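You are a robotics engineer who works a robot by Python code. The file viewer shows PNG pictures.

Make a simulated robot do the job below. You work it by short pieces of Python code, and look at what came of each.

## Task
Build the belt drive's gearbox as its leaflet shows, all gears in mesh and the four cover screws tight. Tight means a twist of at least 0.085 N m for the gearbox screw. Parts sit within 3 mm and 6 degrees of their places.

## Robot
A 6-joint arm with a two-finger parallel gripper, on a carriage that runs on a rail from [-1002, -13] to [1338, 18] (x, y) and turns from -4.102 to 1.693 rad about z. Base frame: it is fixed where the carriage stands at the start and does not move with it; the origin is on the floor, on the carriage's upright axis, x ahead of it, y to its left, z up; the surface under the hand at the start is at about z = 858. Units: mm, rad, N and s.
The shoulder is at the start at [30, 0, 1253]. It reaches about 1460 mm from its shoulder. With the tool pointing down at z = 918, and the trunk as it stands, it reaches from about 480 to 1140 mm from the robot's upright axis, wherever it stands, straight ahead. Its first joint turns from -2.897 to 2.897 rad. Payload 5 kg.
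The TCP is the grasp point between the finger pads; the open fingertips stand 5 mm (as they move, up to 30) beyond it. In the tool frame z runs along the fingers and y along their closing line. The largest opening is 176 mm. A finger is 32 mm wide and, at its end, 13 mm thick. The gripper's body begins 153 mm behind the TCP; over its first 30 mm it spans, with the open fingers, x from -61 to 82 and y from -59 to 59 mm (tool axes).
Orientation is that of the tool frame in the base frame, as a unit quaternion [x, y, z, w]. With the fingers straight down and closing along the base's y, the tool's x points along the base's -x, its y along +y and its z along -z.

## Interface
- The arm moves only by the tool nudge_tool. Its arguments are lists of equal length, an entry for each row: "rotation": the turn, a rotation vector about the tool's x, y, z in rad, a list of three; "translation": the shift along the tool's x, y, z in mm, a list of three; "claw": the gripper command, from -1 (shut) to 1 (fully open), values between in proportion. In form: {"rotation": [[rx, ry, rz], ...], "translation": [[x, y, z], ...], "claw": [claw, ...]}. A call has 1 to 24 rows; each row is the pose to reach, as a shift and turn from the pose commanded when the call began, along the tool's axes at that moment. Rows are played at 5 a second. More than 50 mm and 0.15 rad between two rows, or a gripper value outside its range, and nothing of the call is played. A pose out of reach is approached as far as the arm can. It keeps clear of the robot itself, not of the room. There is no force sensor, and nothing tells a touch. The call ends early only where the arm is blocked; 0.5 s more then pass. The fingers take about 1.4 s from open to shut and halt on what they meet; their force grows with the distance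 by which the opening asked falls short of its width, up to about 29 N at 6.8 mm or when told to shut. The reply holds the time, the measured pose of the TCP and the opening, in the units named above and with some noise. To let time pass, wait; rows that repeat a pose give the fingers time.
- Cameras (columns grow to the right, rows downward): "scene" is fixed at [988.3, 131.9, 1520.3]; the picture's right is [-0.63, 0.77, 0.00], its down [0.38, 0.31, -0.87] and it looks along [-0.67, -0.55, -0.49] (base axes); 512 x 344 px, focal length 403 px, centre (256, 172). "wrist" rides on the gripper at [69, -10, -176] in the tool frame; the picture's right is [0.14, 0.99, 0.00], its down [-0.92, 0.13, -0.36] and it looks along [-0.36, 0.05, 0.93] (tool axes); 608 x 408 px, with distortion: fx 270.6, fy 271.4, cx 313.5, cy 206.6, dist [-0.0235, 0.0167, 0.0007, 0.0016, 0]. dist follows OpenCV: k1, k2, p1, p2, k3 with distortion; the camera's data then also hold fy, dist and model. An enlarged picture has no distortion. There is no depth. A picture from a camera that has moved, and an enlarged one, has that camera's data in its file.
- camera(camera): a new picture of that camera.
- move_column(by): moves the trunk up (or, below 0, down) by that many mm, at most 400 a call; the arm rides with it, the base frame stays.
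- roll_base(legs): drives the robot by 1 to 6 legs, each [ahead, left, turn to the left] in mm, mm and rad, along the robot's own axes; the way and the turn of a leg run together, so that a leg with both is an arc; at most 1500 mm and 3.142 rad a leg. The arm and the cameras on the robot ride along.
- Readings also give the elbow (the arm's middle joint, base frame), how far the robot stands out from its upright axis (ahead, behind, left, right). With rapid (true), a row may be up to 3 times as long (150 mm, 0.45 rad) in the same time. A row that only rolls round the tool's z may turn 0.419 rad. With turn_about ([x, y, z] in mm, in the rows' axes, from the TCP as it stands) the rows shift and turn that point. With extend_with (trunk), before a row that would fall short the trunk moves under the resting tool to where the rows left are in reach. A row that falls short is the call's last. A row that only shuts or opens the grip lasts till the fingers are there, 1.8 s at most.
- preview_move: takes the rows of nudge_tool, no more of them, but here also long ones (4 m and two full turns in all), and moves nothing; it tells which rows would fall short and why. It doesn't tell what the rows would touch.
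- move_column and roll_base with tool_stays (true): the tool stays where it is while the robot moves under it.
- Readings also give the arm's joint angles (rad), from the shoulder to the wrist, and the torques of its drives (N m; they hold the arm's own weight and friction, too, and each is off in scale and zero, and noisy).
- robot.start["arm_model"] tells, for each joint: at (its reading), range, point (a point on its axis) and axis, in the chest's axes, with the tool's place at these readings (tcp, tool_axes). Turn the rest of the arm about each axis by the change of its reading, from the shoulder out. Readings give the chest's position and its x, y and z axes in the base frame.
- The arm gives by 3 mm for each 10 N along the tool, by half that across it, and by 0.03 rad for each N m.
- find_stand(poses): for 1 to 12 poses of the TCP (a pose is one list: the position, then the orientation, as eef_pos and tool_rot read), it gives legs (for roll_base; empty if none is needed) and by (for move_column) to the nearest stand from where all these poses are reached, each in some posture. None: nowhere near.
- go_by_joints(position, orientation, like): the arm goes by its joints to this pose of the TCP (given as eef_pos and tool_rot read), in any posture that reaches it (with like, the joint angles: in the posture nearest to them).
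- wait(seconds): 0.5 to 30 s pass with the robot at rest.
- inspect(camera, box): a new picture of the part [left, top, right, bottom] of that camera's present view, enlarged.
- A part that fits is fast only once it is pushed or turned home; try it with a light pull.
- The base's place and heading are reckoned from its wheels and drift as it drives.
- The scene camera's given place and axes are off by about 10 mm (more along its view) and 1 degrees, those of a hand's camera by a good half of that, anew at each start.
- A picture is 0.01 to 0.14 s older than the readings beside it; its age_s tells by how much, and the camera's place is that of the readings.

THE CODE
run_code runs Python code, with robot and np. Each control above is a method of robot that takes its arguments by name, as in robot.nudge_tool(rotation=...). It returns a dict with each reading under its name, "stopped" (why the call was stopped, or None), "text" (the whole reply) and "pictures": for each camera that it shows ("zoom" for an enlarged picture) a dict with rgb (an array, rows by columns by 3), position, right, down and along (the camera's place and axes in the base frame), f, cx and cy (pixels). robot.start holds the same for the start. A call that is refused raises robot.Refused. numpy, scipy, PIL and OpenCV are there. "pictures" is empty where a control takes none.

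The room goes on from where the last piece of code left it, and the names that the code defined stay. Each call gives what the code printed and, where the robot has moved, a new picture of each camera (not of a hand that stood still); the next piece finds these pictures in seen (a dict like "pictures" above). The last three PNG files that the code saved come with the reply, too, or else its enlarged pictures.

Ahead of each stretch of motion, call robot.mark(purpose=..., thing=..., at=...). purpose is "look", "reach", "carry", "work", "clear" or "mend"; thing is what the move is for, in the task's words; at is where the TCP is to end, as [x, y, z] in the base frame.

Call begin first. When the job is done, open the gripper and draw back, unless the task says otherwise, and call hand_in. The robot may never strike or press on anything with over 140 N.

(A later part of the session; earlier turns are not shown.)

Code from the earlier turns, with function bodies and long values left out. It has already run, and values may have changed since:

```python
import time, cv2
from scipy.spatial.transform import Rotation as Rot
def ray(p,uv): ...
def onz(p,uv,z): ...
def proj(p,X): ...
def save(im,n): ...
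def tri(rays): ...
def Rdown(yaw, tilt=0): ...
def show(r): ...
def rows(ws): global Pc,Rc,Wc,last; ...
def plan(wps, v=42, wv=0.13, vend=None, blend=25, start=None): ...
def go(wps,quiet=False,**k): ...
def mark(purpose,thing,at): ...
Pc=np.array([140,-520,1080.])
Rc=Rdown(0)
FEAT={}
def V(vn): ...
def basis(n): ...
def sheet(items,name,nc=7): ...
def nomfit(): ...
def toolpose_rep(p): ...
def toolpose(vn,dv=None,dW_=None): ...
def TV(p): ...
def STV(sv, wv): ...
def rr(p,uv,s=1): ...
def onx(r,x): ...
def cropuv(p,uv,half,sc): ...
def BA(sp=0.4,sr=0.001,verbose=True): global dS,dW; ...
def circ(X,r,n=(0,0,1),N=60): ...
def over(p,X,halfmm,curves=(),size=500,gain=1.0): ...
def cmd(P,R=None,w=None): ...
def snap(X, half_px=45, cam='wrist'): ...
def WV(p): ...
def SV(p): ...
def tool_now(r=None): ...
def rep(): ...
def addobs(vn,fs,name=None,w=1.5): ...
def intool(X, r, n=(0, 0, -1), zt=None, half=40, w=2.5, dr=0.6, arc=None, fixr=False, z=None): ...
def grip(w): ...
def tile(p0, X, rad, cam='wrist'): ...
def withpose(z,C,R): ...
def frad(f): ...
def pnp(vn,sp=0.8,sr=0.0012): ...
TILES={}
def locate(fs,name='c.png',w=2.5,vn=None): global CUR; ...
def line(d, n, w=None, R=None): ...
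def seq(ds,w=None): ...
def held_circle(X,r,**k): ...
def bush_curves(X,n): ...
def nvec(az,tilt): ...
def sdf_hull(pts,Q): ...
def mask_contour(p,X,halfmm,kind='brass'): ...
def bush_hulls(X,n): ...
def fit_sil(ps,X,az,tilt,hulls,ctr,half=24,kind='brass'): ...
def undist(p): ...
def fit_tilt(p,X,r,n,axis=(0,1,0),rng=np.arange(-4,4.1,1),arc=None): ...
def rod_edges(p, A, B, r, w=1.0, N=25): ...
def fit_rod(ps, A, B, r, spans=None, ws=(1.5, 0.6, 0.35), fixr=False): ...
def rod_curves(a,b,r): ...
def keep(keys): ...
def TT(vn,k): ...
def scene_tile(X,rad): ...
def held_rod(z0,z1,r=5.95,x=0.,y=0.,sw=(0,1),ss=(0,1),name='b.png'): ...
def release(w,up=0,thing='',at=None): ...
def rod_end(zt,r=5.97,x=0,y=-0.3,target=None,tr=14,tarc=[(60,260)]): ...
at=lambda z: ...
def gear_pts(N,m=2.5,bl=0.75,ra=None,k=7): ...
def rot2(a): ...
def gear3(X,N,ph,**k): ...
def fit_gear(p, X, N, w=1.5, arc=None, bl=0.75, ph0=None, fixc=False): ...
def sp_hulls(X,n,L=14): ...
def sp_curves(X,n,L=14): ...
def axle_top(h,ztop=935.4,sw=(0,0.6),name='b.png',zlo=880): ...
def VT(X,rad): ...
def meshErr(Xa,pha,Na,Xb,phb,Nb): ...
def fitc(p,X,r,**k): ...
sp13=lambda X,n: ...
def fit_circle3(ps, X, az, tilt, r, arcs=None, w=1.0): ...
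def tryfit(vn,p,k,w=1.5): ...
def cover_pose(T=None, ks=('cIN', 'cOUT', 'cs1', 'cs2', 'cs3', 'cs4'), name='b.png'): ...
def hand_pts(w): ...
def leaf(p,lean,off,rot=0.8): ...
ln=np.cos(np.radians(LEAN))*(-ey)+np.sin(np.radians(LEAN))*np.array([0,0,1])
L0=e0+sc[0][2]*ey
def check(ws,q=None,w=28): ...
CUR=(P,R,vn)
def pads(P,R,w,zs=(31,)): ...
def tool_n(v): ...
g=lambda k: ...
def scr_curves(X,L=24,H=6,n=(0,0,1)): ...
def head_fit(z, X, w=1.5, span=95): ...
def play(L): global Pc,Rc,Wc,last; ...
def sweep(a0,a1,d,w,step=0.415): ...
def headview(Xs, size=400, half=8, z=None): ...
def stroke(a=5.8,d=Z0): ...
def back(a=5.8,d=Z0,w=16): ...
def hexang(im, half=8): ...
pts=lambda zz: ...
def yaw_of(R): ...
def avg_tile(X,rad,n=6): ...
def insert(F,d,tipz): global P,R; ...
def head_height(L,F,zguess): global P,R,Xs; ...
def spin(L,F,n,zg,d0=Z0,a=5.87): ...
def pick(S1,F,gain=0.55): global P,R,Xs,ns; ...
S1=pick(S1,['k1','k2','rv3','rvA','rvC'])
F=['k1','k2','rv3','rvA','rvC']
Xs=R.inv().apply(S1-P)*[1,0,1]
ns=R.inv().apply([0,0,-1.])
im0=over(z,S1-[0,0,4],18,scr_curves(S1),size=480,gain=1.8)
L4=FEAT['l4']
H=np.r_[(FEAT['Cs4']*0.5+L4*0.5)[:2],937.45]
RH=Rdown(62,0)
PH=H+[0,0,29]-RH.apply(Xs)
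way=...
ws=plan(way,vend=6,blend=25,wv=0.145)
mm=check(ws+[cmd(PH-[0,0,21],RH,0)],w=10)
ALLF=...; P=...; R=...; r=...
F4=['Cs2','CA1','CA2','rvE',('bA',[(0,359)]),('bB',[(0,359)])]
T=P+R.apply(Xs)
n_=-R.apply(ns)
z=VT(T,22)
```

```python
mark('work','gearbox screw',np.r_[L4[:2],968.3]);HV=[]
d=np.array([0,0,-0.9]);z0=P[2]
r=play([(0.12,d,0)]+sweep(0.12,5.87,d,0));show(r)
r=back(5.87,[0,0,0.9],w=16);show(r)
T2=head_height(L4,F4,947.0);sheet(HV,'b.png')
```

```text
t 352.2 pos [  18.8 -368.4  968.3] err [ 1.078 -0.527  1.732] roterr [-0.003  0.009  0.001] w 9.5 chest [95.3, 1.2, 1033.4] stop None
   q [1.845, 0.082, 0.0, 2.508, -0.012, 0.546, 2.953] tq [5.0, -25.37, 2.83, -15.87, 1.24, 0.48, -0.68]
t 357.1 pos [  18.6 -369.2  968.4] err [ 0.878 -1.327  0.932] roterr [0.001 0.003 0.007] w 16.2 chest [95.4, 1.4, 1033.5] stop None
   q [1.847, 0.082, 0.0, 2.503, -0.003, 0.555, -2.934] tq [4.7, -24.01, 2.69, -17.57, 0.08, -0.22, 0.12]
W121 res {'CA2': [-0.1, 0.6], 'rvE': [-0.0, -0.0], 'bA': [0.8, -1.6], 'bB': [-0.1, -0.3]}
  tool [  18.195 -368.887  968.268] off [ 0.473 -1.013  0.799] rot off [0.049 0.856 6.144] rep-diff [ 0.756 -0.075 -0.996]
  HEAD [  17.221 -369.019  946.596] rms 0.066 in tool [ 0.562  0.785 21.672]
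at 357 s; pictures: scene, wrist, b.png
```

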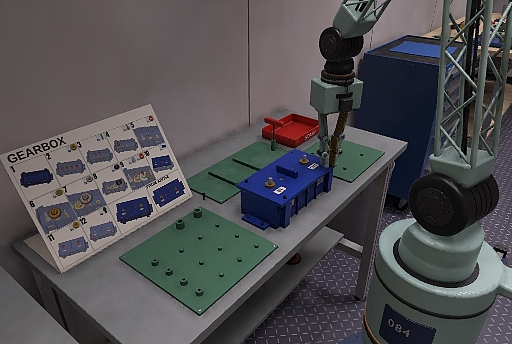

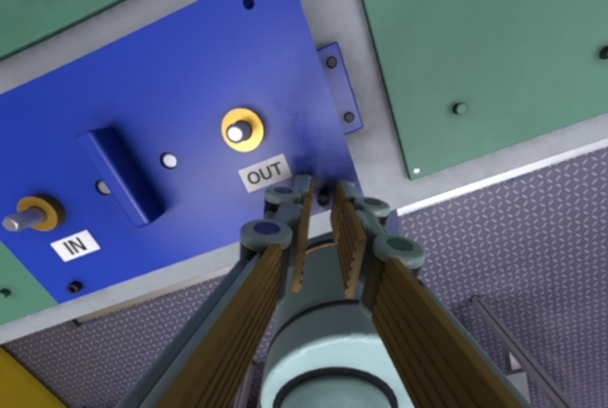

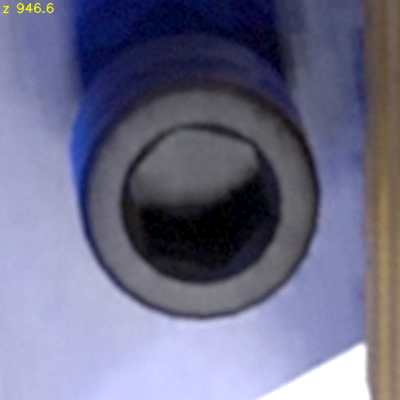

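```python
HV=[]
r=spin(L4,F4,4,946.8,[-0.4,0,0.2])
P,R=locate(ALLF,name=None);HV.append(('end',headview(np.array([0,0,24.5]))));sheet(HV,'b.png',nc=4)
```

```text
stroke: w 9.9 j7 2.932 tq [6.51, -27.69, 2.81, -19.08, -0.74, 0.36, 0.24]
W122 res {'CA2': [-0.1, 0.3], 'rvE': [-0.1, 0.1], 'bA': [0.6, -1.6], 'bB': [-0.1, -0.3]}
  tool [  16.634 -368.554  968.881] off [-0.688 -0.681  1.213] rot off [ 3.652  1.891 -3.596] rep-diff [0.85  1.435 0.415]
  HEAD [  17.2   -369.012  945.959] rms 0.063 in tool [ 0.189 -0.793 22.919]
stroke: w 9.5 j7 2.946 tq [5.06, -27.18, 2.72, -19.91, 0.17, 0.06, 0.08]
W123 res {'CA2': [-0.4, 0.1], 'rvE': [0.1, 0.3], 'bA': [0.1, -1.5], 'bB': [0.7, -0.0]}
  tool [  17.543 -369.64   969.285] off [ 0.221 -1.767  1.616] rot off [ 0.968 -0.936 -1.275] rep-diff [ 0.661  1.098 -0.1  ]
  HEAD [  17.12  -368.992  945.118] rms 0.064 in tool [-0.342  0.687 24.167]
stroke: w 8.6 j7 2.927 tq [7.47, -24.02, 2.49, -17.74, -1.36, -0.13, -0.01]
W124 res {'CA2': [-0.1, 0.4], 'rvE': [-0.2, -0.1], 'bA': [0.8, -1.4], 'bB': [-0.1, -0.1]}
  tool [  16.746 -369.606  969.561] off [-0.576 -1.732  1.893] rot off [-1.777  1.052  1.727] rep-diff [-0.065  0.825 -0.291]
  HEAD [  17.25  -369.026  943.791] rms 0.068 in tool [-0.801 -0.177 25.768]
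stroke: w 8.3 j7 2.948 tq [5.21, -24.59, 2.78, -18.51, 0.2, 0.01, 0.1]
W125 res {'CA1': [0.6, -0.5], 'CA2': [-1.3, 0.6], 'rvE': [0.2, 0.4], 'hold': [-0.3, -0.1], 'bA': [0.7, -1.0]}
  tool [  17.182 -369.207  969.188] off [-0.14  -1.334  1.519] rot off [4.339 4.894 1.935] rep-diff [-0.127  0.931  0.175]
at 394 s; pictures: scene, wrist, b.png
```

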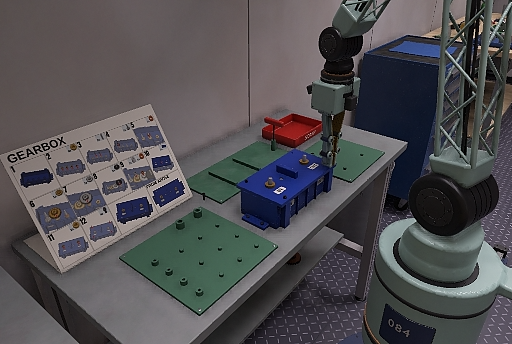

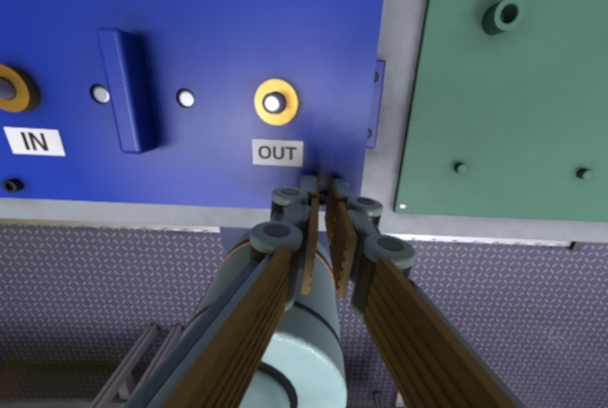

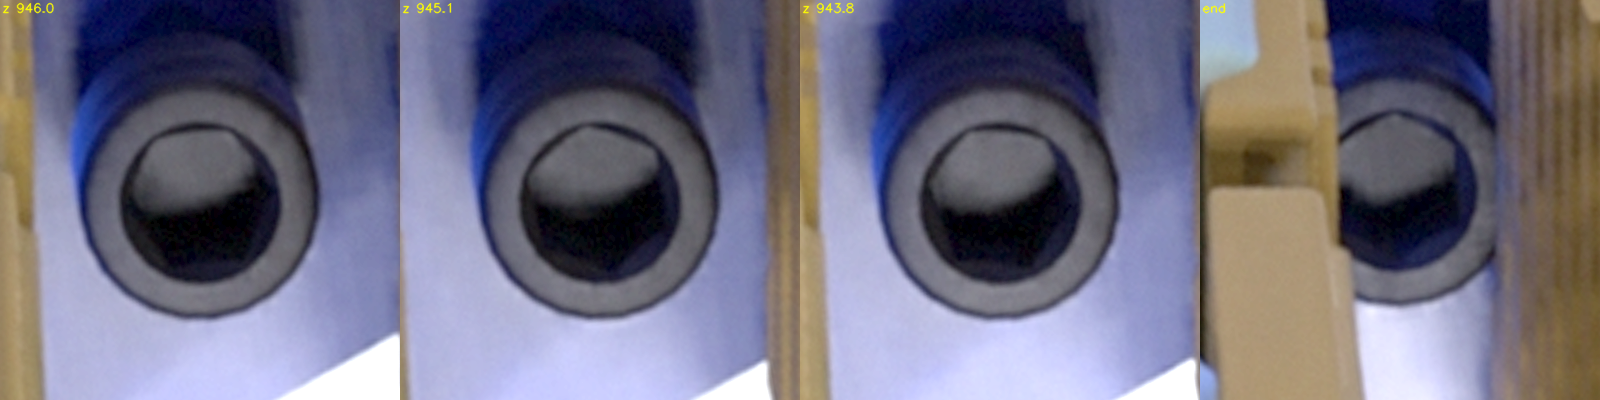

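```python
S=FEAT['scr1'];y0=yaw_of(Rc)-360;print(y0);RS=Rdown(-114,0);OFF=np.array([0.8,-0.4,1.0])
way=[(Pc+[3,-2,38],Rdown(y0+12,0),20),cmd([215,-548,1008],Rdown(-165,0),21),cmd([S[0]-4,S[1]+4,965],Rdown(-124,0),21),cmd([S[0],S[1],938],RS,21),cmd([S[0],S[1],909.5],RS,21)]
ws=plan(way,blend=25,vend=7,wv=0.145,start=(Pc,Rc,18));mm=check(ws,w=21)
for P_,R_,_ in ws: print(P_.round(0),end='')
ends=ws+[cmd([S[0],S[1],894],RS,21)]
dl=min(np.min(((P_+R_.apply(hand_pts(21)))-L0)@ln*np.sign((np.array([300,-500,950])-L0)@ln)) for P_,R_,_ in ends);print('\nleaflet clearance',dl)
if dl>10 and mm>0.04:
    mark('clear','gearbox screw',Pc+[0,0,38]);r=rows([(Pc.copy(),Rc,18)])
    mark('reach','gearbox screw',[S[0],S[1],894.7])
    r=go(way,blend=25,vend=7,wv=0.145)
    PLF=['k1','k2','k3','k4','rv3','rvA','rvB','rvF','rvC','CA1',('bB',[(0,359)])]
    P,R=locate(PLF)
    z=VT(S-[0,0,8],22);S1,f=head_fit(z,S);print('screw',S1,f['rms'],'in tool',R.inv().apply(S1-P))
    zs=avg_tile(np.r_[L4[:2],941],12,4);cv=[circ(np.r_[L4[:2],943.1],4.8),circ(np.r_[L4[:2],937.45],4.8)]
    sheet([('fourth',over(z,S-[0,0,5],20,scr_curves(S1),size=600,gain=1.5)),('third',over(zs,np.r_[L4[:2],941],10,cv,size=600,gain=2))],'b.png')
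```

```text
-274.3262257417932
rows 23 joint margin 0.078 max step 0.12 end [ 1.3    0.466  0.     2.041 -0.     0.634  0.69 ] lowest [950, 969, 975, 975, 975, 975, 975, 975, 975, 976, 976, 976, 976, 975, 967, 959, 950, 942, 931, 916, 901, 885, 878]
[  18. -369.  981.][  21. -371. 1000.][  35. -383. 1006.][  51. -398. 1006.][  67. -413. 1006.][  84. -428. 1006.][ 100. -443. 1006.][ 116. -458. 1006.][ 133. -473. 1006.][ 149. -488. 1007.][ 165. -503. 1007.][ 182. -518. 1007.][ 198. -533. 1007.][ 214. -548. 1006.][ 230. -562.  998.][ 246. -576.  990.][ 262. -590.  981.][ 278. -604.  973.][ 292. -617.  962.][ 297. -621.  947.][ 298. -622.  932.][ 298. -623.  916.][ 298. -623.  908.]
leaflet clearance 14.231456147919516
t 400.1 pos [ 299.2 -622.7  907.9] err [ 0.965 -0.185 -0.6  ] roterr [0.001 0.006 0.006] w 20.7 chest [95.4, 1.4, 1033.5] stop None
   q [1.295, 0.469, 0.0, 2.037, -0.009, 0.639, 0.696] tq [4.92, -49.54, 3.12, -19.1, -0.02, -0.18, 0.03]
W126 res {'rv3': [-0.4, 1.2], 'rvA': [2.1, -0.7], 'rvF': [-0.7, -0.4]}
  tool [ 298.776 -622.779  907.944] off [ 0.541 -0.264 -0.556] rot off [1.388 6.081 1.575] rep-diff [-0.952 -1.102 -0.66 ]
screw [ 299.493 -623.043  872.47 ] 0.07548056385071514 in tool [ 0.092  0.98  35.468]
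at 400 s; pictures: scene, wrist, c.png, b.png
```

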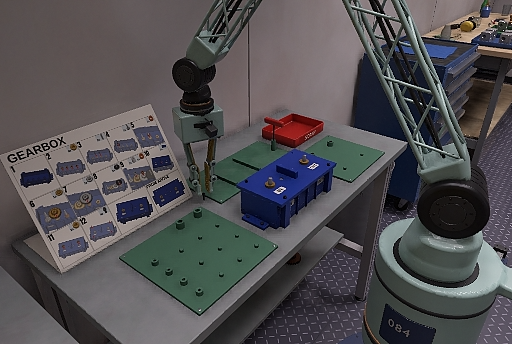

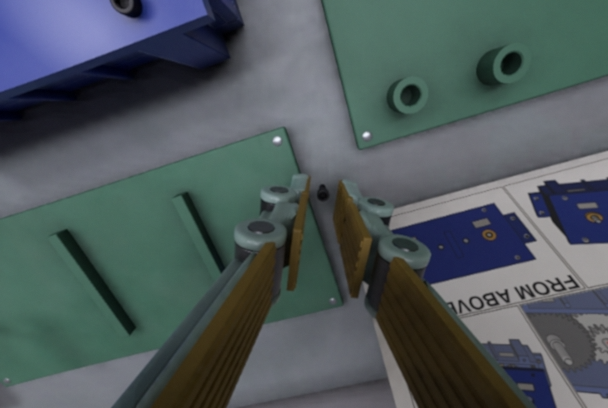

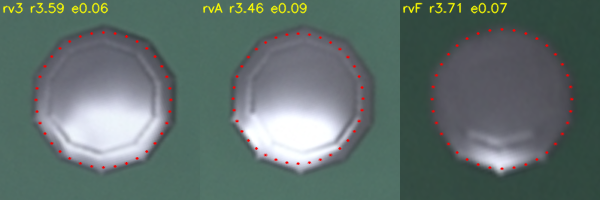

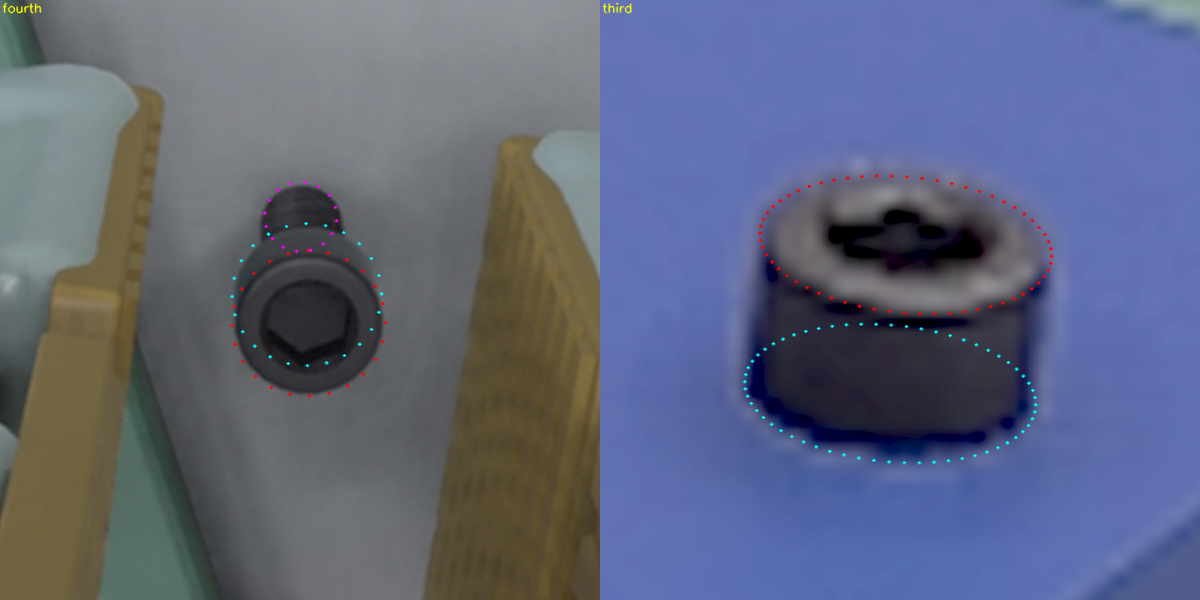

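```python
S1=pick(S1,['rv3','rvA','rvF'],gain=0.35)
```

```text
[  0.251  -0.092 -14.63 ]
t 401.0 pos [ 299.9 -623.4  893.9] err [ 1.414 -0.793  0.03 ] roterr [0.001 0.006 0.006] w 16.0 chest [95.5, 1.2, 1033.4] stop None
   q [1.295, 0.485, 0.0, 2.044, -0.009, 0.614, 0.698] tq [4.58, -51.04, 3.21, -18.54, 0.06, -0.05, 0.04]
W127 res {'rv3': [-0.5, 1.1], 'rvA': [1.2, -0.5], 'rvF': [-0.5, -0.4]}
  tool [ 299.319 -624.087  895.144] off [ 0.833 -1.479  1.274] rot off [3.068 5.072 1.104] rep-diff [-0.095 -0.585 -0.24 ]
screw [ 299.484 -623.152  872.47 ] in tool [ 0.904 -0.095 22.676]
at 401 s; pictures: scene, wrist, b.png
```

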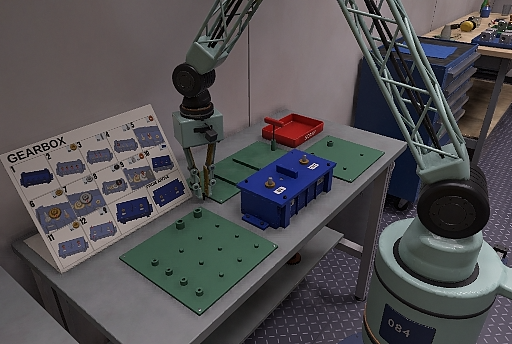

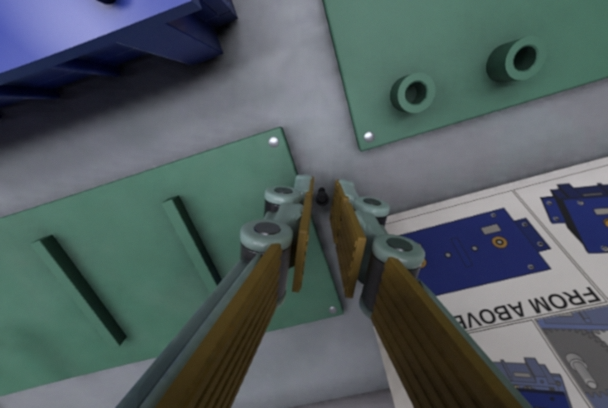

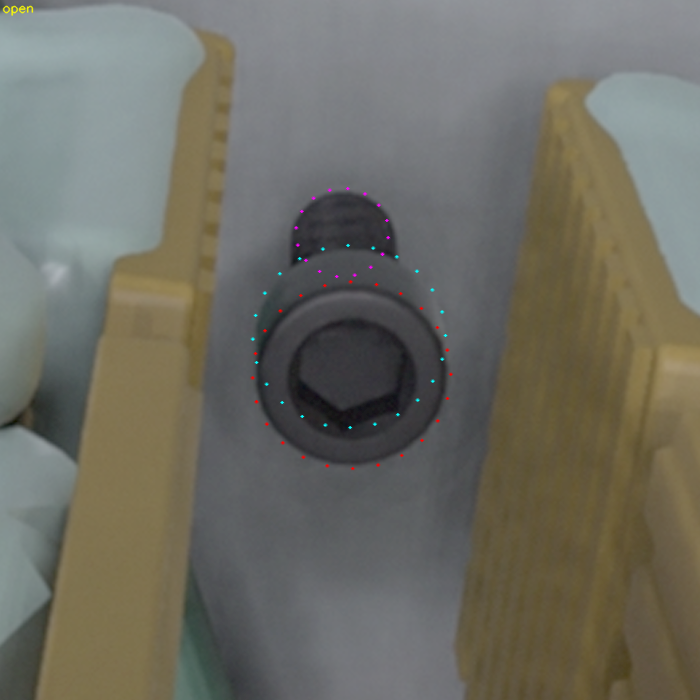

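```python
r=grip(0);F=['rv3','rvA','rvF'];P,R=locate(F,name=None);z=VT(S1-[0,0,4],20)
Xs=R.inv().apply(S1-P)*[1,0,1];ns=R.inv().apply([0,0,-1.]);print(Xs,ns)
im0=over(z,S1-[0,0,4],18,scr_curves(S1),size=500,gain=1.8)
L2=FEAT['l2'];H=np.r_[(FEAT['Cs2']*0.5+L2*0.5)[:2],937.45];RH=Rdown(66,0);OFF=np.array([0.0,-0.9,1.5])
PH=H+[0,0,29]-RH.apply(Xs)
way=[(Pc+[0,2,45],Rdown(-102,0),0),cmd([215,-595,1003],Rdown(-50,0),0),cmd([50,-525,1008],Rdown(45,0),0),cmd(PH+[0,0,16],RH,0),cmd(PH,RH,0)]
ws=plan(way,vend=6,blend=25,wv=0.145);mm=check(ws+[cmd(PH-[0,0,21],RH,0)],w=10)
for P_,R_,_ in ws: print((P_+R_.apply(Xs+24*ns)).round(0),end='')
dl=min(np.min(((P_+R_.apply(hand_pts(10)))-L0)@ln*np.sign((np.array([300,-500,950])-L0)@ln)) for P_,R_,_ in ws);print('\nleaflet clearance',dl)
if r['grip_width']>8 and mm>0.04 and dl>10:
    mark('carry','gearbox screw',PH-[0,0,18.5])
    r=go(way,vend=6,blend=25,wv=0.145)
    ALLF=['CA1','CA2','rv1','rv2','rv3','rvA','rvB','rvC','rvD','rvE','rvF','hold',('bA',[(0,359)]),('bB',[(0,359)])]
    P,R=locate(ALLF)
    T=P+R.apply(Xs);n_=-R.apply(ns);z=VT(H+[0,0,12],22);zs=scene_tile(H+[0,0,10],22)
    cv=scr_curves(T,n=n_)+[circ(FEAT['Cs2'],3.5)]
    sheet([('gripped',im0),('',over(z,H+[0,0,12],16,cv,size=500,gain=1.8)),('',over(zs,H+[0,0,12],18,cv,size=500,gain=1.8))],'b.png')
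    print('tip',T-24*n_,'hole',H)
```

```text
grip 9.4 t 401.6
W128 res {'rv3': [-0.4, 1.1], 'rvA': [2.2, -0.6], 'rvF': [-0.8, -0.3]}
  tool [ 299.339 -623.908  894.247] off [ 0.853 -1.3    0.376] rot off [1.432 4.958 1.466] rep-diff [-0.972 -0.409 -1.053]
[ 0.764 -0.    21.777] [0.001 0.005 1.   ]
rows 26 joint margin 0.071 max step 0.17 end [ 1.779  0.242  0.     2.273 -0.     0.626 -2.931] lowest [878, 902, 917, 927, 937, 947, 956, 966, 971, 971, 972, 972, 972, 973, 973, 974, 974, 975, 975, 975, 974, 973, 972, 963, 956, 935]
[ 299. -621.  864.][ 297. -620.  888.][ 287. -616.  902.][ 274. -612.  912.][ 260. -608.  922.][ 247. -603.  932.][ 233. -599.  942.][ 220. -595.  952.][ 206. -590.  956.][ 192. -584.  956.][ 177. -578.  957.][ 163. -572.  957.][ 148. -566.  958.][ 134. -560.  958.][ 120. -554.  959.][ 105. -548.  959.][  91. -542.  959.][  77. -536.  960.][  62. -530.  960.][  49. -523.  960.][  37. -515.  959.][  28. -507.  958.][  21. -502.  957.][  19. -500.  948.][  19. -500.  941.]
leaflet clearance 25.434017969645534
t 407.4 pos [  18.1 -499.2  988.5] err [-1.103  0.24   1.773] roterr [-0.002 -0.001 -0.004] w 9.4 chest [95.4, 1.5, 1033.5] stop None
   q [1.778, 0.213, 0.0, 2.248, 0.002, 0.681, -2.932] tq [5.08, -34.45, 2.99, -18.58, 0.07, -0.16, 0.06]
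W129 res {'CA1': [-0.3, -0.3], 'rv2': [1.9, 0.5], 'rv3': [-0.2, -0.2], 'rvA': [0.2, 0.6], 'rvD': [-1.0, -0.2], 'rvE': [0.4, -0.0], 'hold': [-0.3, -0.4], 'bB': [-0.2, -0.3]}
  tool [  18.267 -499.795  988.627] off [-0.936 -0.355  1.9  ] rot off [ 1.34  -1.656 -2.462] rep-diff [ 0.335  0.478 -1.123]
tip [  17.911 -500.396  942.849] hole [  18.893 -501.038  937.45 ]
at 407 s; pictures: scene, wrist, c.png, b.png
```

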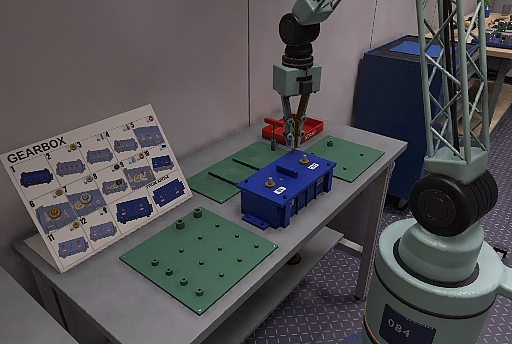

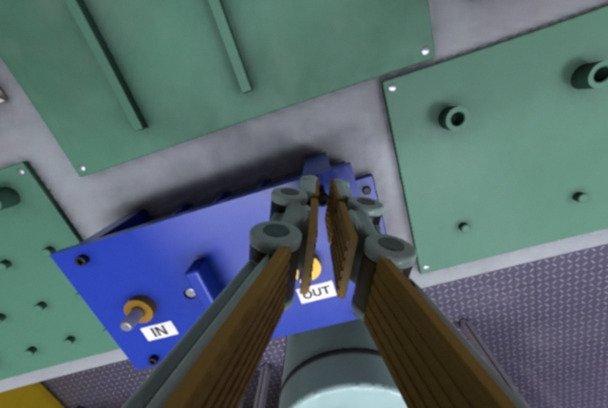

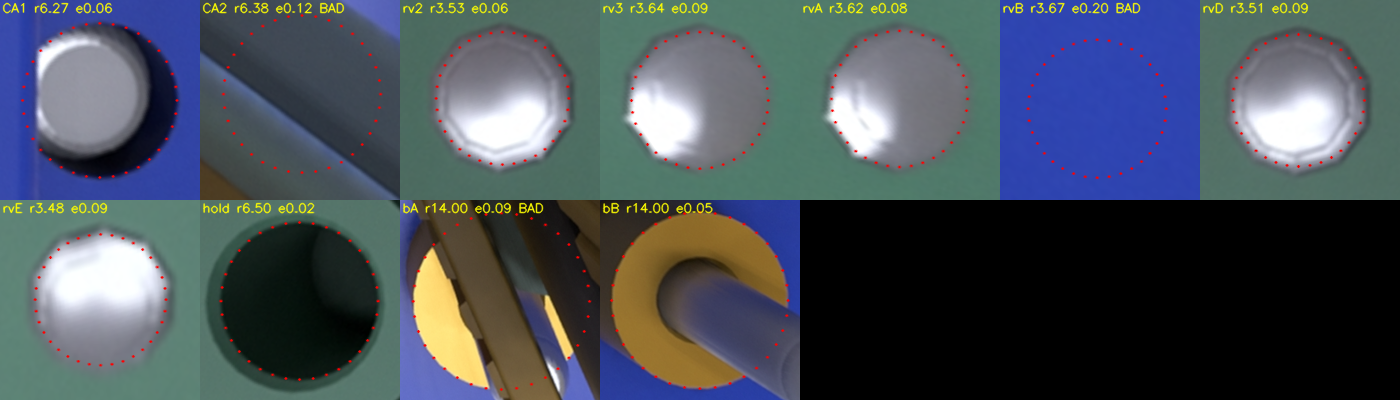

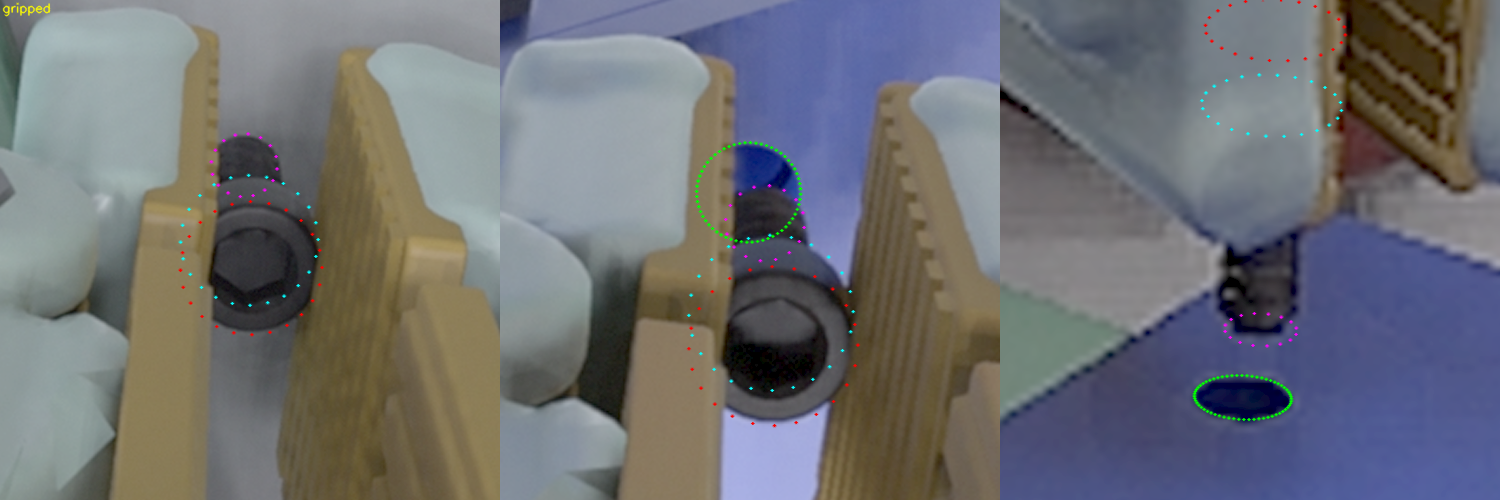

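```python
F2=['CA1','rv2','rv3','rvA','rvD','rvE','hold',('bB',[(0,359)])]
tip=insert(F2,[0.4,-0.35,0],942.85)
T=P+R.apply(Xs);n_=-R.apply(ns);z=VT(T,22)
save(over(z,T,16,scr_curves(T,n=n_),size=700,gain=1.8),'b.png')
print(robot.preview_move(rotation=[[0,0,float(t)] for t in np.linspace(0,5.87,16)[1:]],translation=[[0,0,0]]*15,claw=[-1]*15)['text'])
```

```text
t 408.5 pos [  20.4 -500.4  978. ] err [ 0.797 -0.61   0.273] roterr [ 0.     0.    -0.004] w 9.4 chest [95.4, 1.3, 1033.5] stop None
   q [1.775, 0.225, 0.0, 2.255, 0.0, 0.66, -2.925] tq [4.1, -35.93, 2.32, -19.35, 0.28, -0.34, -0.1]
W130 res {'CA1': [-0.3, -0.6], 'rv2': [0.9, -0.3], 'rv3': [0.2, -0.2], 'rvA': [-0.1, 0.7], 'rvD': [-0.8, 1.5], 'rvE': [0.5, -0.1], 'hold': [-0.3, -0.6], 'bB': [-0.4, -0.1]}
  tool [  19.568 -501.386  979.45 ] off [-0.035 -1.596  1.723] rot off [ 1.056 -0.923 -4.256] rep-diff [ 0.068  1.448 -0.562]
tip [  19.178 -502.     933.673]
t 409.6 pos [  20.3 -500.3  969.2] err [ 0.697 -0.51   1.386] roterr [-0.002 -0.001 -0.004] w 9.4 chest [95.2, 1.5, 1033.5] stop None
   q [1.777, 0.237, 0.0, 2.267, 0.003, 0.635, -2.93] tq [3.53, -34.11, 2.77, -18.22, 0.83, -0.06, -0.18]
W131 res {'rv2': [1.5, 0.4], 'rv3': [0.1, 0.2], 'rvD': [-1.7, -0.3], 'rvE': [0.3, -0.1], 'hold': [-0.4, -0.4], 'bB': [-0.6, -0.3]}
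  tool [  19.181 -500.309  969.927] off [-0.422 -0.519  2.113] rot off [-0.111 -3.069 -4.254] rep-diff [-0.161  1.118  0.335]
tip [  18.889 -500.976  924.15 ]
every row is in reach
at 410 s; pictures: scene, wrist, b.png
```

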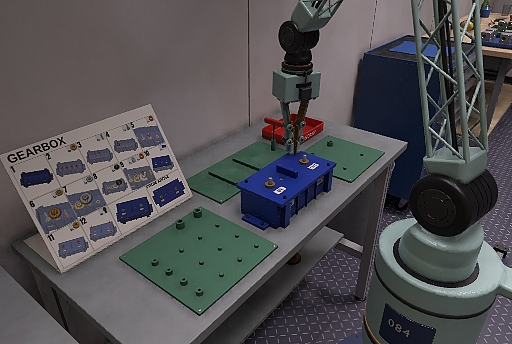

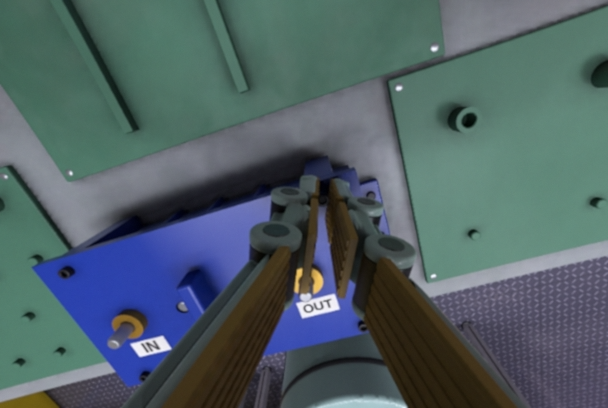

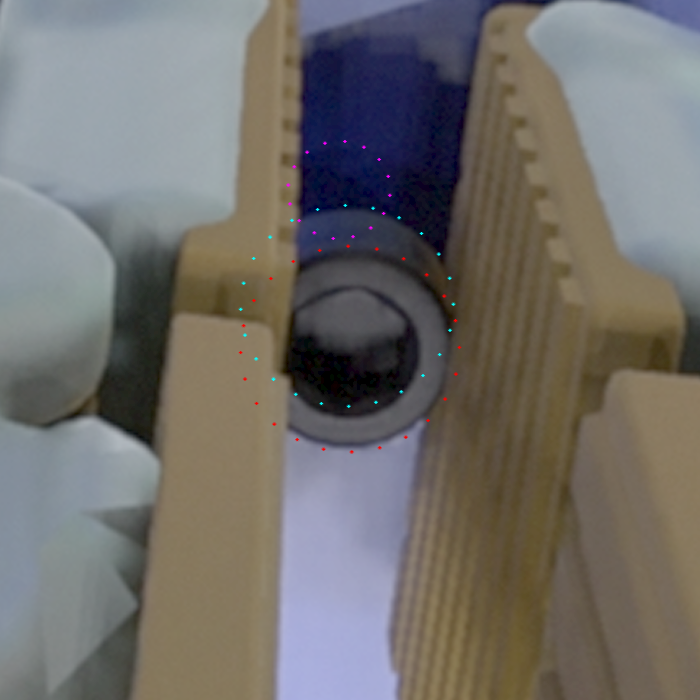

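```python
mark('work','gearbox screw',np.r_[L2[:2],968.3]);HV=[]
d=np.array([-0.35,0,-0.9])
r=play([(0.12,d,0)]+sweep(0.12,5.87,d,0));show(r)
r=back(5.87,[0,0,0.4],w=16);show(r)
T2=head_height(L2,F2,947.0);sheet(HV,'b.png')
```

```text
t 413.9 pos [  19.6 -500.4  967.1] err [ 0.347 -0.61   0.186] roterr [-0.001  0.001 -0.004] w 9.4 chest [95.4, 1.5, 1033.5] stop None
   q [1.775, 0.239, 0.0, 2.269, -0.002, 0.632, 2.946] tq [3.39, -35.64, 2.96, -20.09, 0.89, -0.96, -0.38]
t 419.0 pos [  19.3 -500.6  967.1] err [ 0.047 -0.81  -0.214] roterr [0.002 0.001 0.006] w 16.5 chest [95.4, 1.4, 1033.5] stop None
   q [1.775, 0.241, 0.0, 2.267, -0.003, 0.637, -2.932] tq [4.96, -35.49, 2.35, -18.68, 0.14, -0.14, 0.0]
W132 res {'rv2': [1.2, 0.6], 'rv3': [0.1, 0.0], 'rvD': [-1.4, -0.2], 'rvE': [0.6, -0.2], 'hold': [-0.5, -0.5], 'bB': [-0.7, -0.2]}
  tool [  18.73  -500.605  968.831] off [-0.524 -0.815  1.517] rot off [3.214 0.446 4.267] rep-diff [ 1.09   0.786 -0.235]
  HEAD [  18.909 -500.955  947.084] rms 0.062 in tool [ 0.308 -0.342 21.746]
at 419 s; pictures: scene, wrist, b.png
```

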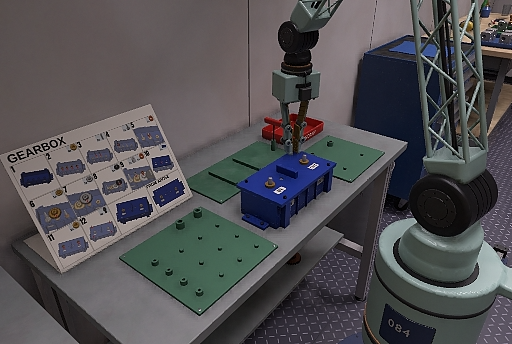

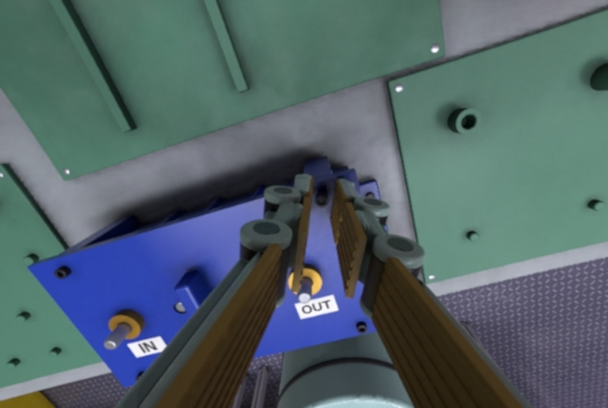

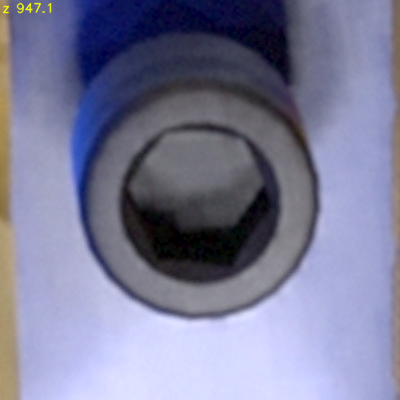

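```python
HV=[]
r=spin(L2,F2,4,947.05,[0,0,0.1])
P,R=locate(ALLF,name=None);HV.append(('end',headview(np.array([0,0,24.5]))));sheet(HV,'b.png',nc=4)
keep({'key':(np.array([-92,-655,940.]),75),'keyh':(np.array([-92,-655,975.]),50),'keyb':(np.array([-92,-655,885.]),35)})
print([k for k in TILES if k[0]==CUR[2]])
```

```text
stroke: w 9.7 j7 2.941 tq [5.36, -38.68, 2.82, -19.61, -0.48, -1.8, 0.03]
W133 res {'rv2': [1.6, 0.9], 'rv3': [-0.1, -0.0], 'rvD': [-1.3, -0.3], 'rvE': [0.4, -0.5], 'hold': [-0.2, -0.2], 'bB': [-0.6, -0.0]}
  tool [  19.406 -500.149  968.891] off [ 0.152 -0.359  1.477] rot off [3.503 2.701 0.873] rep-diff [-0.082  1.542 -0.476]
  HEAD [  18.986 -500.971  946.252] rms 0.068 in tool [ 0.97  -0.038 22.637]
stroke: w 9.6 j7 2.957 tq [3.73, -37.45, 3.0, -22.58, 0.63, -0.62, -0.12]
W134 res {'rv2': [1.7, 0.6], 'rv3': [-0.0, 0.0], 'rvD': [-1.3, -0.3], 'rvE': [0.1, -0.2], 'hold': [-0.2, -0.3], 'bB': [-0.2, -0.1]}
  tool [  18.747 -500.227  968.825] off [-0.507 -0.437  1.411] rot off [ 2.514 -0.299  5.052] rep-diff [0.834 0.782 0.296]
  HEAD [  19.026 -500.978  945.236] rms 0.068 in tool [ 0.632 -0.575 23.587]
stroke: w 8.3 j7 2.957 tq [6.38, -36.73, 2.92, -18.53, 0.41, -0.22, -0.26]
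W135 res {'rv2': [1.0, 0.8], 'rv3': [-0.0, -0.1], 'rvD': [-2.1, -0.3], 'rvE': [0.7, -0.1], 'hold': [-0.5, -0.5], 'bB': [-0.3, -0.1]}
  tool [  19.023 -500.057  969.986] off [-0.23  -0.267  2.572] rot off [-1.599  2.48   0.354] rep-diff [-0.407  0.625 -0.172]
  HEAD [  19.072 -500.987  944.57 ] rms 0.065 in tool [ 0.767 -0.464 25.417]
pause
W136 res {'rv2': [1.2, 0.5], 'rv3': [-0.0, 0.1], 'rvD': [-2.4, -0.3], 'rvE': [0.3, 0.2], 'hold': [-0.5, -0.3], 'bA': [0.8, -1.2], 'bB': [-0.5, -0.1]}
  tool [  18.892 -500.083  969.914] off [-0.361 -0.293  2.5  ] rot off [-1.306  1.889  0.279] rep-diff [-0.277  0.651 -0.1  ]
[]
at 449 s; pictures: scene, wrist, b.png
```

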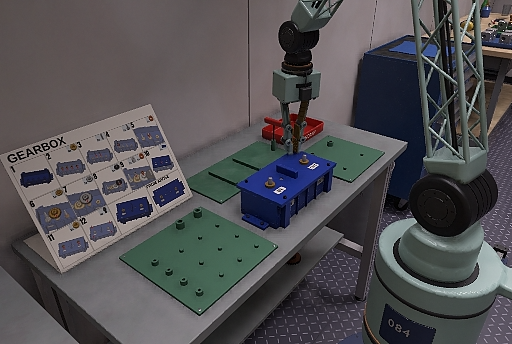

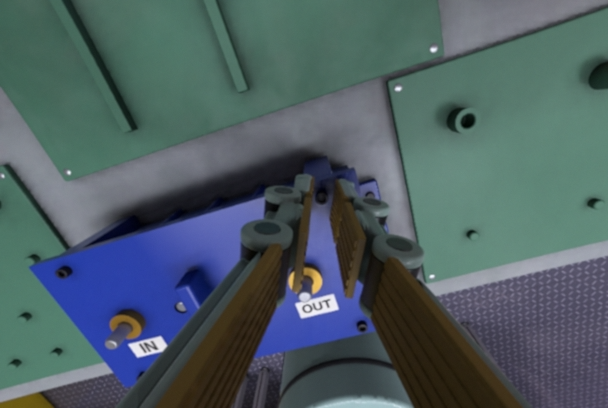

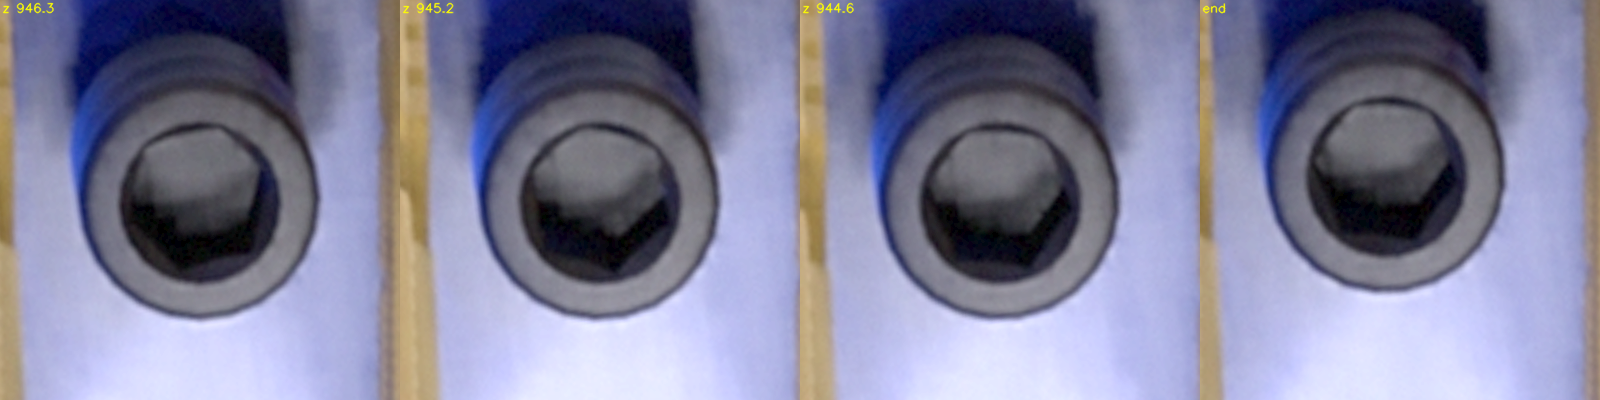

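```python
d=np.array([0,-0.3,-0.6])
r=play([(0,d,16),(0,d,0),(0.12,d,0)]+sweep(0.12,5.87,d,0));print('w',r['grip_width'])
mark('clear','gearbox screw',Pc+[0,0,40]);r=rows([(Pc.copy(),Rc,18)]);show(r)
HV=[];T2=head_height(L2,ALLF,943.4)
SOCK={'s1':np.array([249.05,-497.75,943.0]),'s3':np.array([247.13,-365.92,943.45]),'s4':np.array([17.2,-369.01,943.3]),'s2':np.array([19.0,-500.97,943.4])}
keep({k:(X,10) for k,X in SOCK.items()});keep({'key':(np.array([-92,-655,940.]),75)})
def topview(z,X,size=360,half=7):
    # a head's top face from straight above, base x to the right, base y up
    g=np.linspace(-half,half,size);A,B=np.meshgrid(g,-g)
    uv=(proj(z,np.stack([A+X[0],B+X[1],np.full_like(A,X[2])],-1))-0.5).astype(np.float32)
    im=cv2.remap(z['rgb'],uv[...,0],uv[...,1],cv2.INTER_CUBIC);return (255*np.clip(im/130.,0,1)**0.7).astype(np.uint8)
vn=CUR[2];sheet([(k,topview(TT(vn,k),SOCK[k])) for k in SOCK if (vn,k) in TILES],'b.png')
```

```text
w 9.3
t 455.1 pos [  19.9 -499.8  966.5] err [ 0.647  0.29  -0.314] roterr [-0.003  0.     0.004] w 18.4 chest [95.4, 1.5, 1033.5] stop None
   q [1.773, 0.241, 0.0, 2.269, -0.002, 0.63, 2.941] tq [4.89, -35.35, 2.28, -18.83, 0.0, -0.11, -0.02]
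W137 res {'CA1': [-0.1, -0.3], 'CA2': [0.5, 0.0], 'rv2': [1.2, 1.4], 'rv3': [-0.3, 0.3], 'rvD': [-0.8, -0.7], 'hold': [-0.3, -0.4], 'bB': [-0.2, -0.2]}
  tool [  19.742 -500.828  967.956] off [ 0.488 -0.738  1.143] rot off [-0.36   2.016  1.369] rep-diff [ 0.19  -0.178 -0.549]
  HEAD [  19.07  -500.987  943.337] rms 0.071 in tool [ 0.153  0.621 24.62 ]
at 455 s; pictures: scene, wrist, b.png
```

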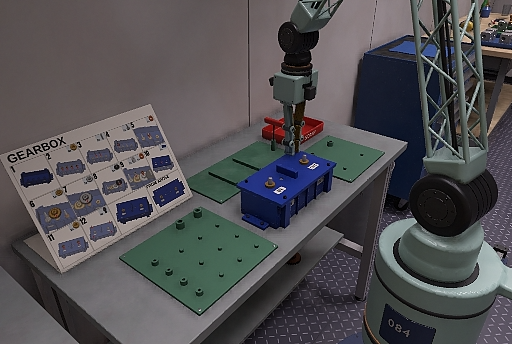

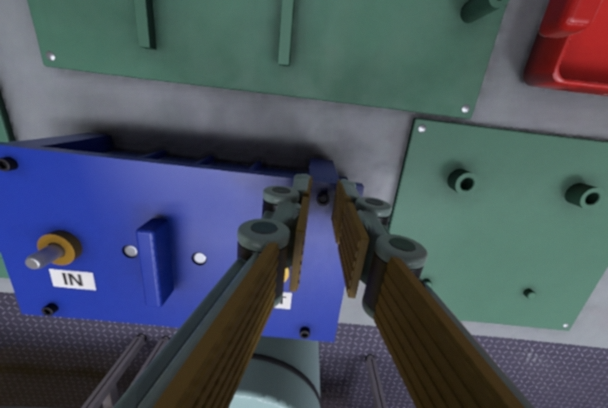

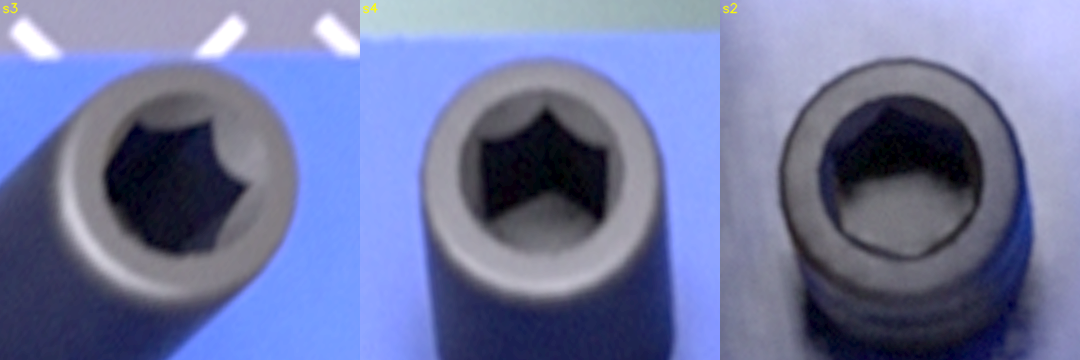

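```python
ks=avg_tile(np.array([-92,-655,945.]),55,3);ksb=avg_tile(np.array([-92,-655,890.]),30,3)
kw=VT(np.array([-92,-625,930.]),60)
def gridim(p,sc=1.5):
    im=cv2.resize(p['rgb'],None,fx=sc,fy=sc,interpolation=cv2.INTER_CUBIC)
    for x in range(0,p['rgb'].shape[1],50): cv2.line(im,(int(x*sc),0),(int(x*sc),8),(255,255,0));cv2.putText(im,str(x),(int(x*sc)+2,18),0,0.4,(255,255,0))
    for y in range(0,p['rgb'].shape[0],50): cv2.line(im,(0,int(y*sc)),(8,int(y*sc)),(255,255,0));cv2.putText(im,str(y),(10,int(y*sc)+4),0,0.4,(255,255,0))
    return im
save(gridim(ks,2.5),'a.png');save(gridim(kw,2),'b.png');save(gridim(TT('W72','keyh'),2),'c.png')
```

```text
Traceback (most recent call last):
  File "code168", line 2, in <module>
    kw=VT(np.array([-92,-625,930.]),60)
  File "code68", line 11, in VT
    vn=CUR[2];return withpose(tile(withpose(VIEWS[vn],*campose(vn)),X,rad),*campose(vn))
                     ~~~~~~~~^^^^^^^^^^^^^^^^^^^^^^^^^^^^^^^^^^^^^^^^^^^^^^^^^^^^^^^^^^^
  File "code29", line 14, in withpose
    q=dict(z);q.update(position=C,right=R[:,0],down=R[:,1],along=R[:,2]);return q
TypeError: 'NoneType' object is not iterable
at 455 s; pictures: 1990_zoom.png, 1992_zoom.png, 1994_zoom.png
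```

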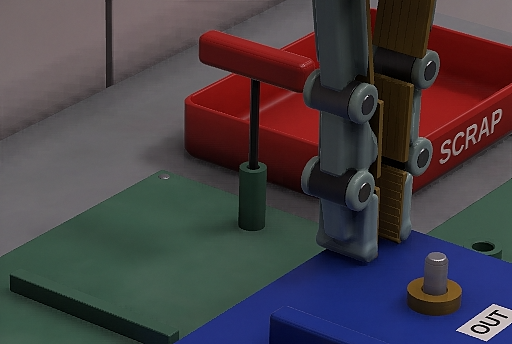

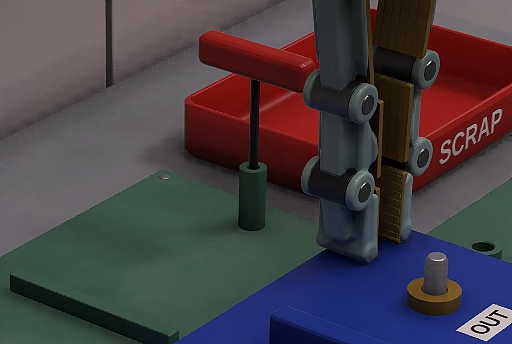

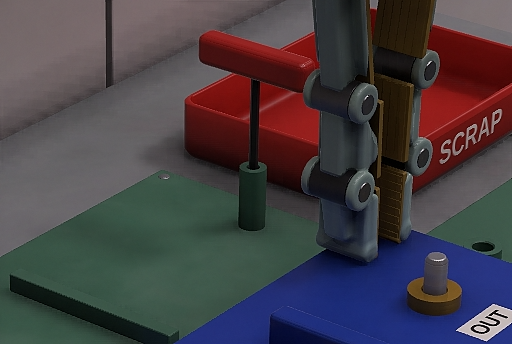

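```python
def gridim(p,sc=1.5):
    im=cv2.resize(p['rgb'],None,fx=sc,fy=sc,interpolation=cv2.INTER_CUBIC)
    for x in range(0,p['rgb'].shape[1],50): cv2.line(im,(int(x*sc),0),(int(x*sc),8),(255,255,0));cv2.putText(im,str(x),(int(x*sc)+2,18),0,0.4,(255,255,0))
    for y in range(0,p['rgb'].shape[0],50): cv2.line(im,(0,int(y*sc)),(8,int(y*sc)),(255,255,0));cv2.putText(im,str(y),(10,int(y*sc)+4),0,0.4,(255,255,0))
    return im
kb=TT('W72','keyb');kh=TT('W72','keyh')
HT=tri([ray(ks,(253,167.5)),ray(kb,(290,170))]);print('holder top',HT)
ST=tri([ray(ks,(256,70)),ray(kh,(327,290))]);print('shaft at handle',ST)
def boxc(C,L,W,Hh,yaw):
    Rz=Rot.from_euler('z',yaw,degrees=True);pts=[]
    for t in np.linspace(-1,1,21):
        for a in(-1,1):
            for b in(-1,1): pts+=[[a*W/2,t*L/2,b*Hh/2]]
    for t in np.linspace(-1,1,7):
        for a in(-1,1):
            for b in(-1,1): pts+=[[t*W/2,a*L/2,b*Hh/2],[a*W/2,b*L/2,t*Hh/2]]
    return C+Rz.apply(pts)
print(proj(ks,np.array([HT[0],HT[1],856.4])))
C=np.array([HT[0],HT[1],965.]);cv=[boxc(C,100,18,18,0),circ(HT,8),circ(np.r_[HT[:2],856.4],8)]
sheet([('',over(ks,np.r_[HT[:2],925],75,cv,size=750,gain=1.5)),('',over(TT('W72','key'),np.r_[HT[:2],925],75,cv,size=750,gain=1.2))],'a.png')
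```

```text
holder top [ -70.859 -647.579  932.45 ]
shaft at handle [-116.78  -672.423  974.74 ]
[242.482 322.148]
at 455 s; pictures: a.png
```

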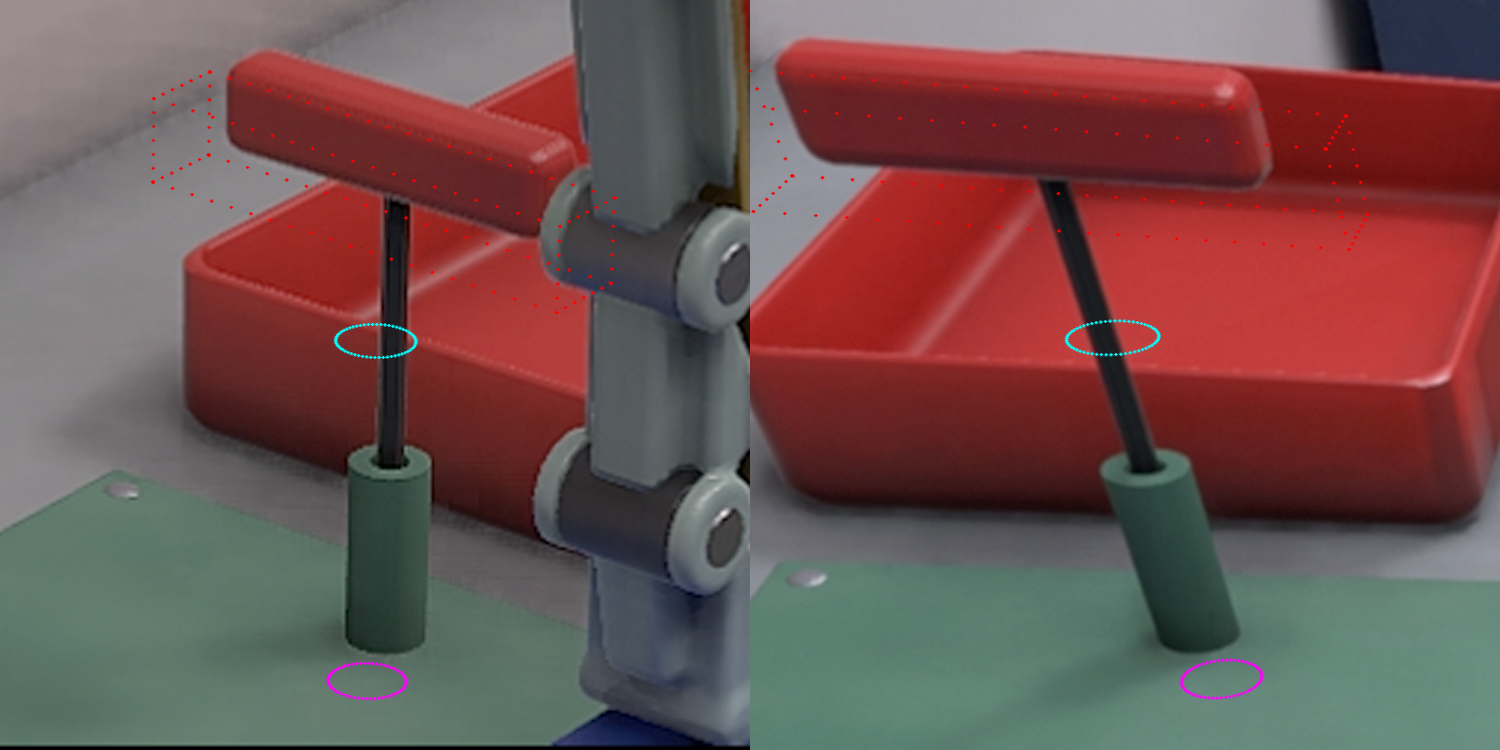

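```python
def unover(p,X,halfmm,size,xy):
    half=halfmm*p['f']/((np.asarray(X)-p['position'])@p['along']);u,v=proj(p,X);sc=size/(2*half)
    return np.array([u,v])+(np.array(xy,float)-(size/2-0.5))/sc
X0=np.r_[HT[:2],925];kk=TT('W72','key')
U=lambda p,xy:unover(p,X0,75,750,xy)
HT2=tri([ray(ks,U(ks,(390,463))),ray(kk,U(kk,(396,470)))]);HB=tri([ray(ks,U(ks,(385,637))),ray(kk,U(kk,(448,634)))])
print(HT2,HB,onz(ks,U(ks,(385,637)),856.4),onz(kk,U(kk,(448,634)),856.4))
f=fitc(kb,HT2,8.5,w=2,dr=1.5,arc=[(-130,130)]);print(f['X'],f['r'],f['rms'])
a,b,rr=fit_rod([ks,kk,kb],np.r_[HT2[:2],903],np.r_[HT2[:2],950],2.7,spans=[(0,1),(0,1),(0,0.9)])
a2,b2,rr2=fit_rod([ksb,kb],np.r_[HT2[:2],862],np.r_[HT2[:2],890],8.5)
C=np.array([b[0],b[1],967.]);cv=[boxc(C,90,16,18,0),circ(HT2,8.5),circ(np.r_[HT2[:2],856.4],8.5)]
X1=np.r_[HT2[:2],925]
sheet([('',over(ks,X1,75,cv,size=750,gain=1.5)),('',over(kk,X1,75,cv,size=750,gain=1.2))],'a.png')
```

```text
[ -88.175 -656.011  896.399] [ -88.607 -656.368  856.717] [ -88.75  -656.524  856.4  ] [ -89.531 -656.71   856.4  ]
[ -89.638 -656.544  896.399] 8.535738335823481 0.06800970566444324
rod [ -88.234 -656.057  903.   ] [ -88.685 -656.329  950.   ] r 2.48 med 0.025 lean deg [-0.55  -0.331]
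rod [ -88.382 -656.034  862.   ] [ -86.979 -655.444  890.   ] r 8.26 med 0.016 lean deg [2.87  1.206]
at 455 s; pictures: a.png
```

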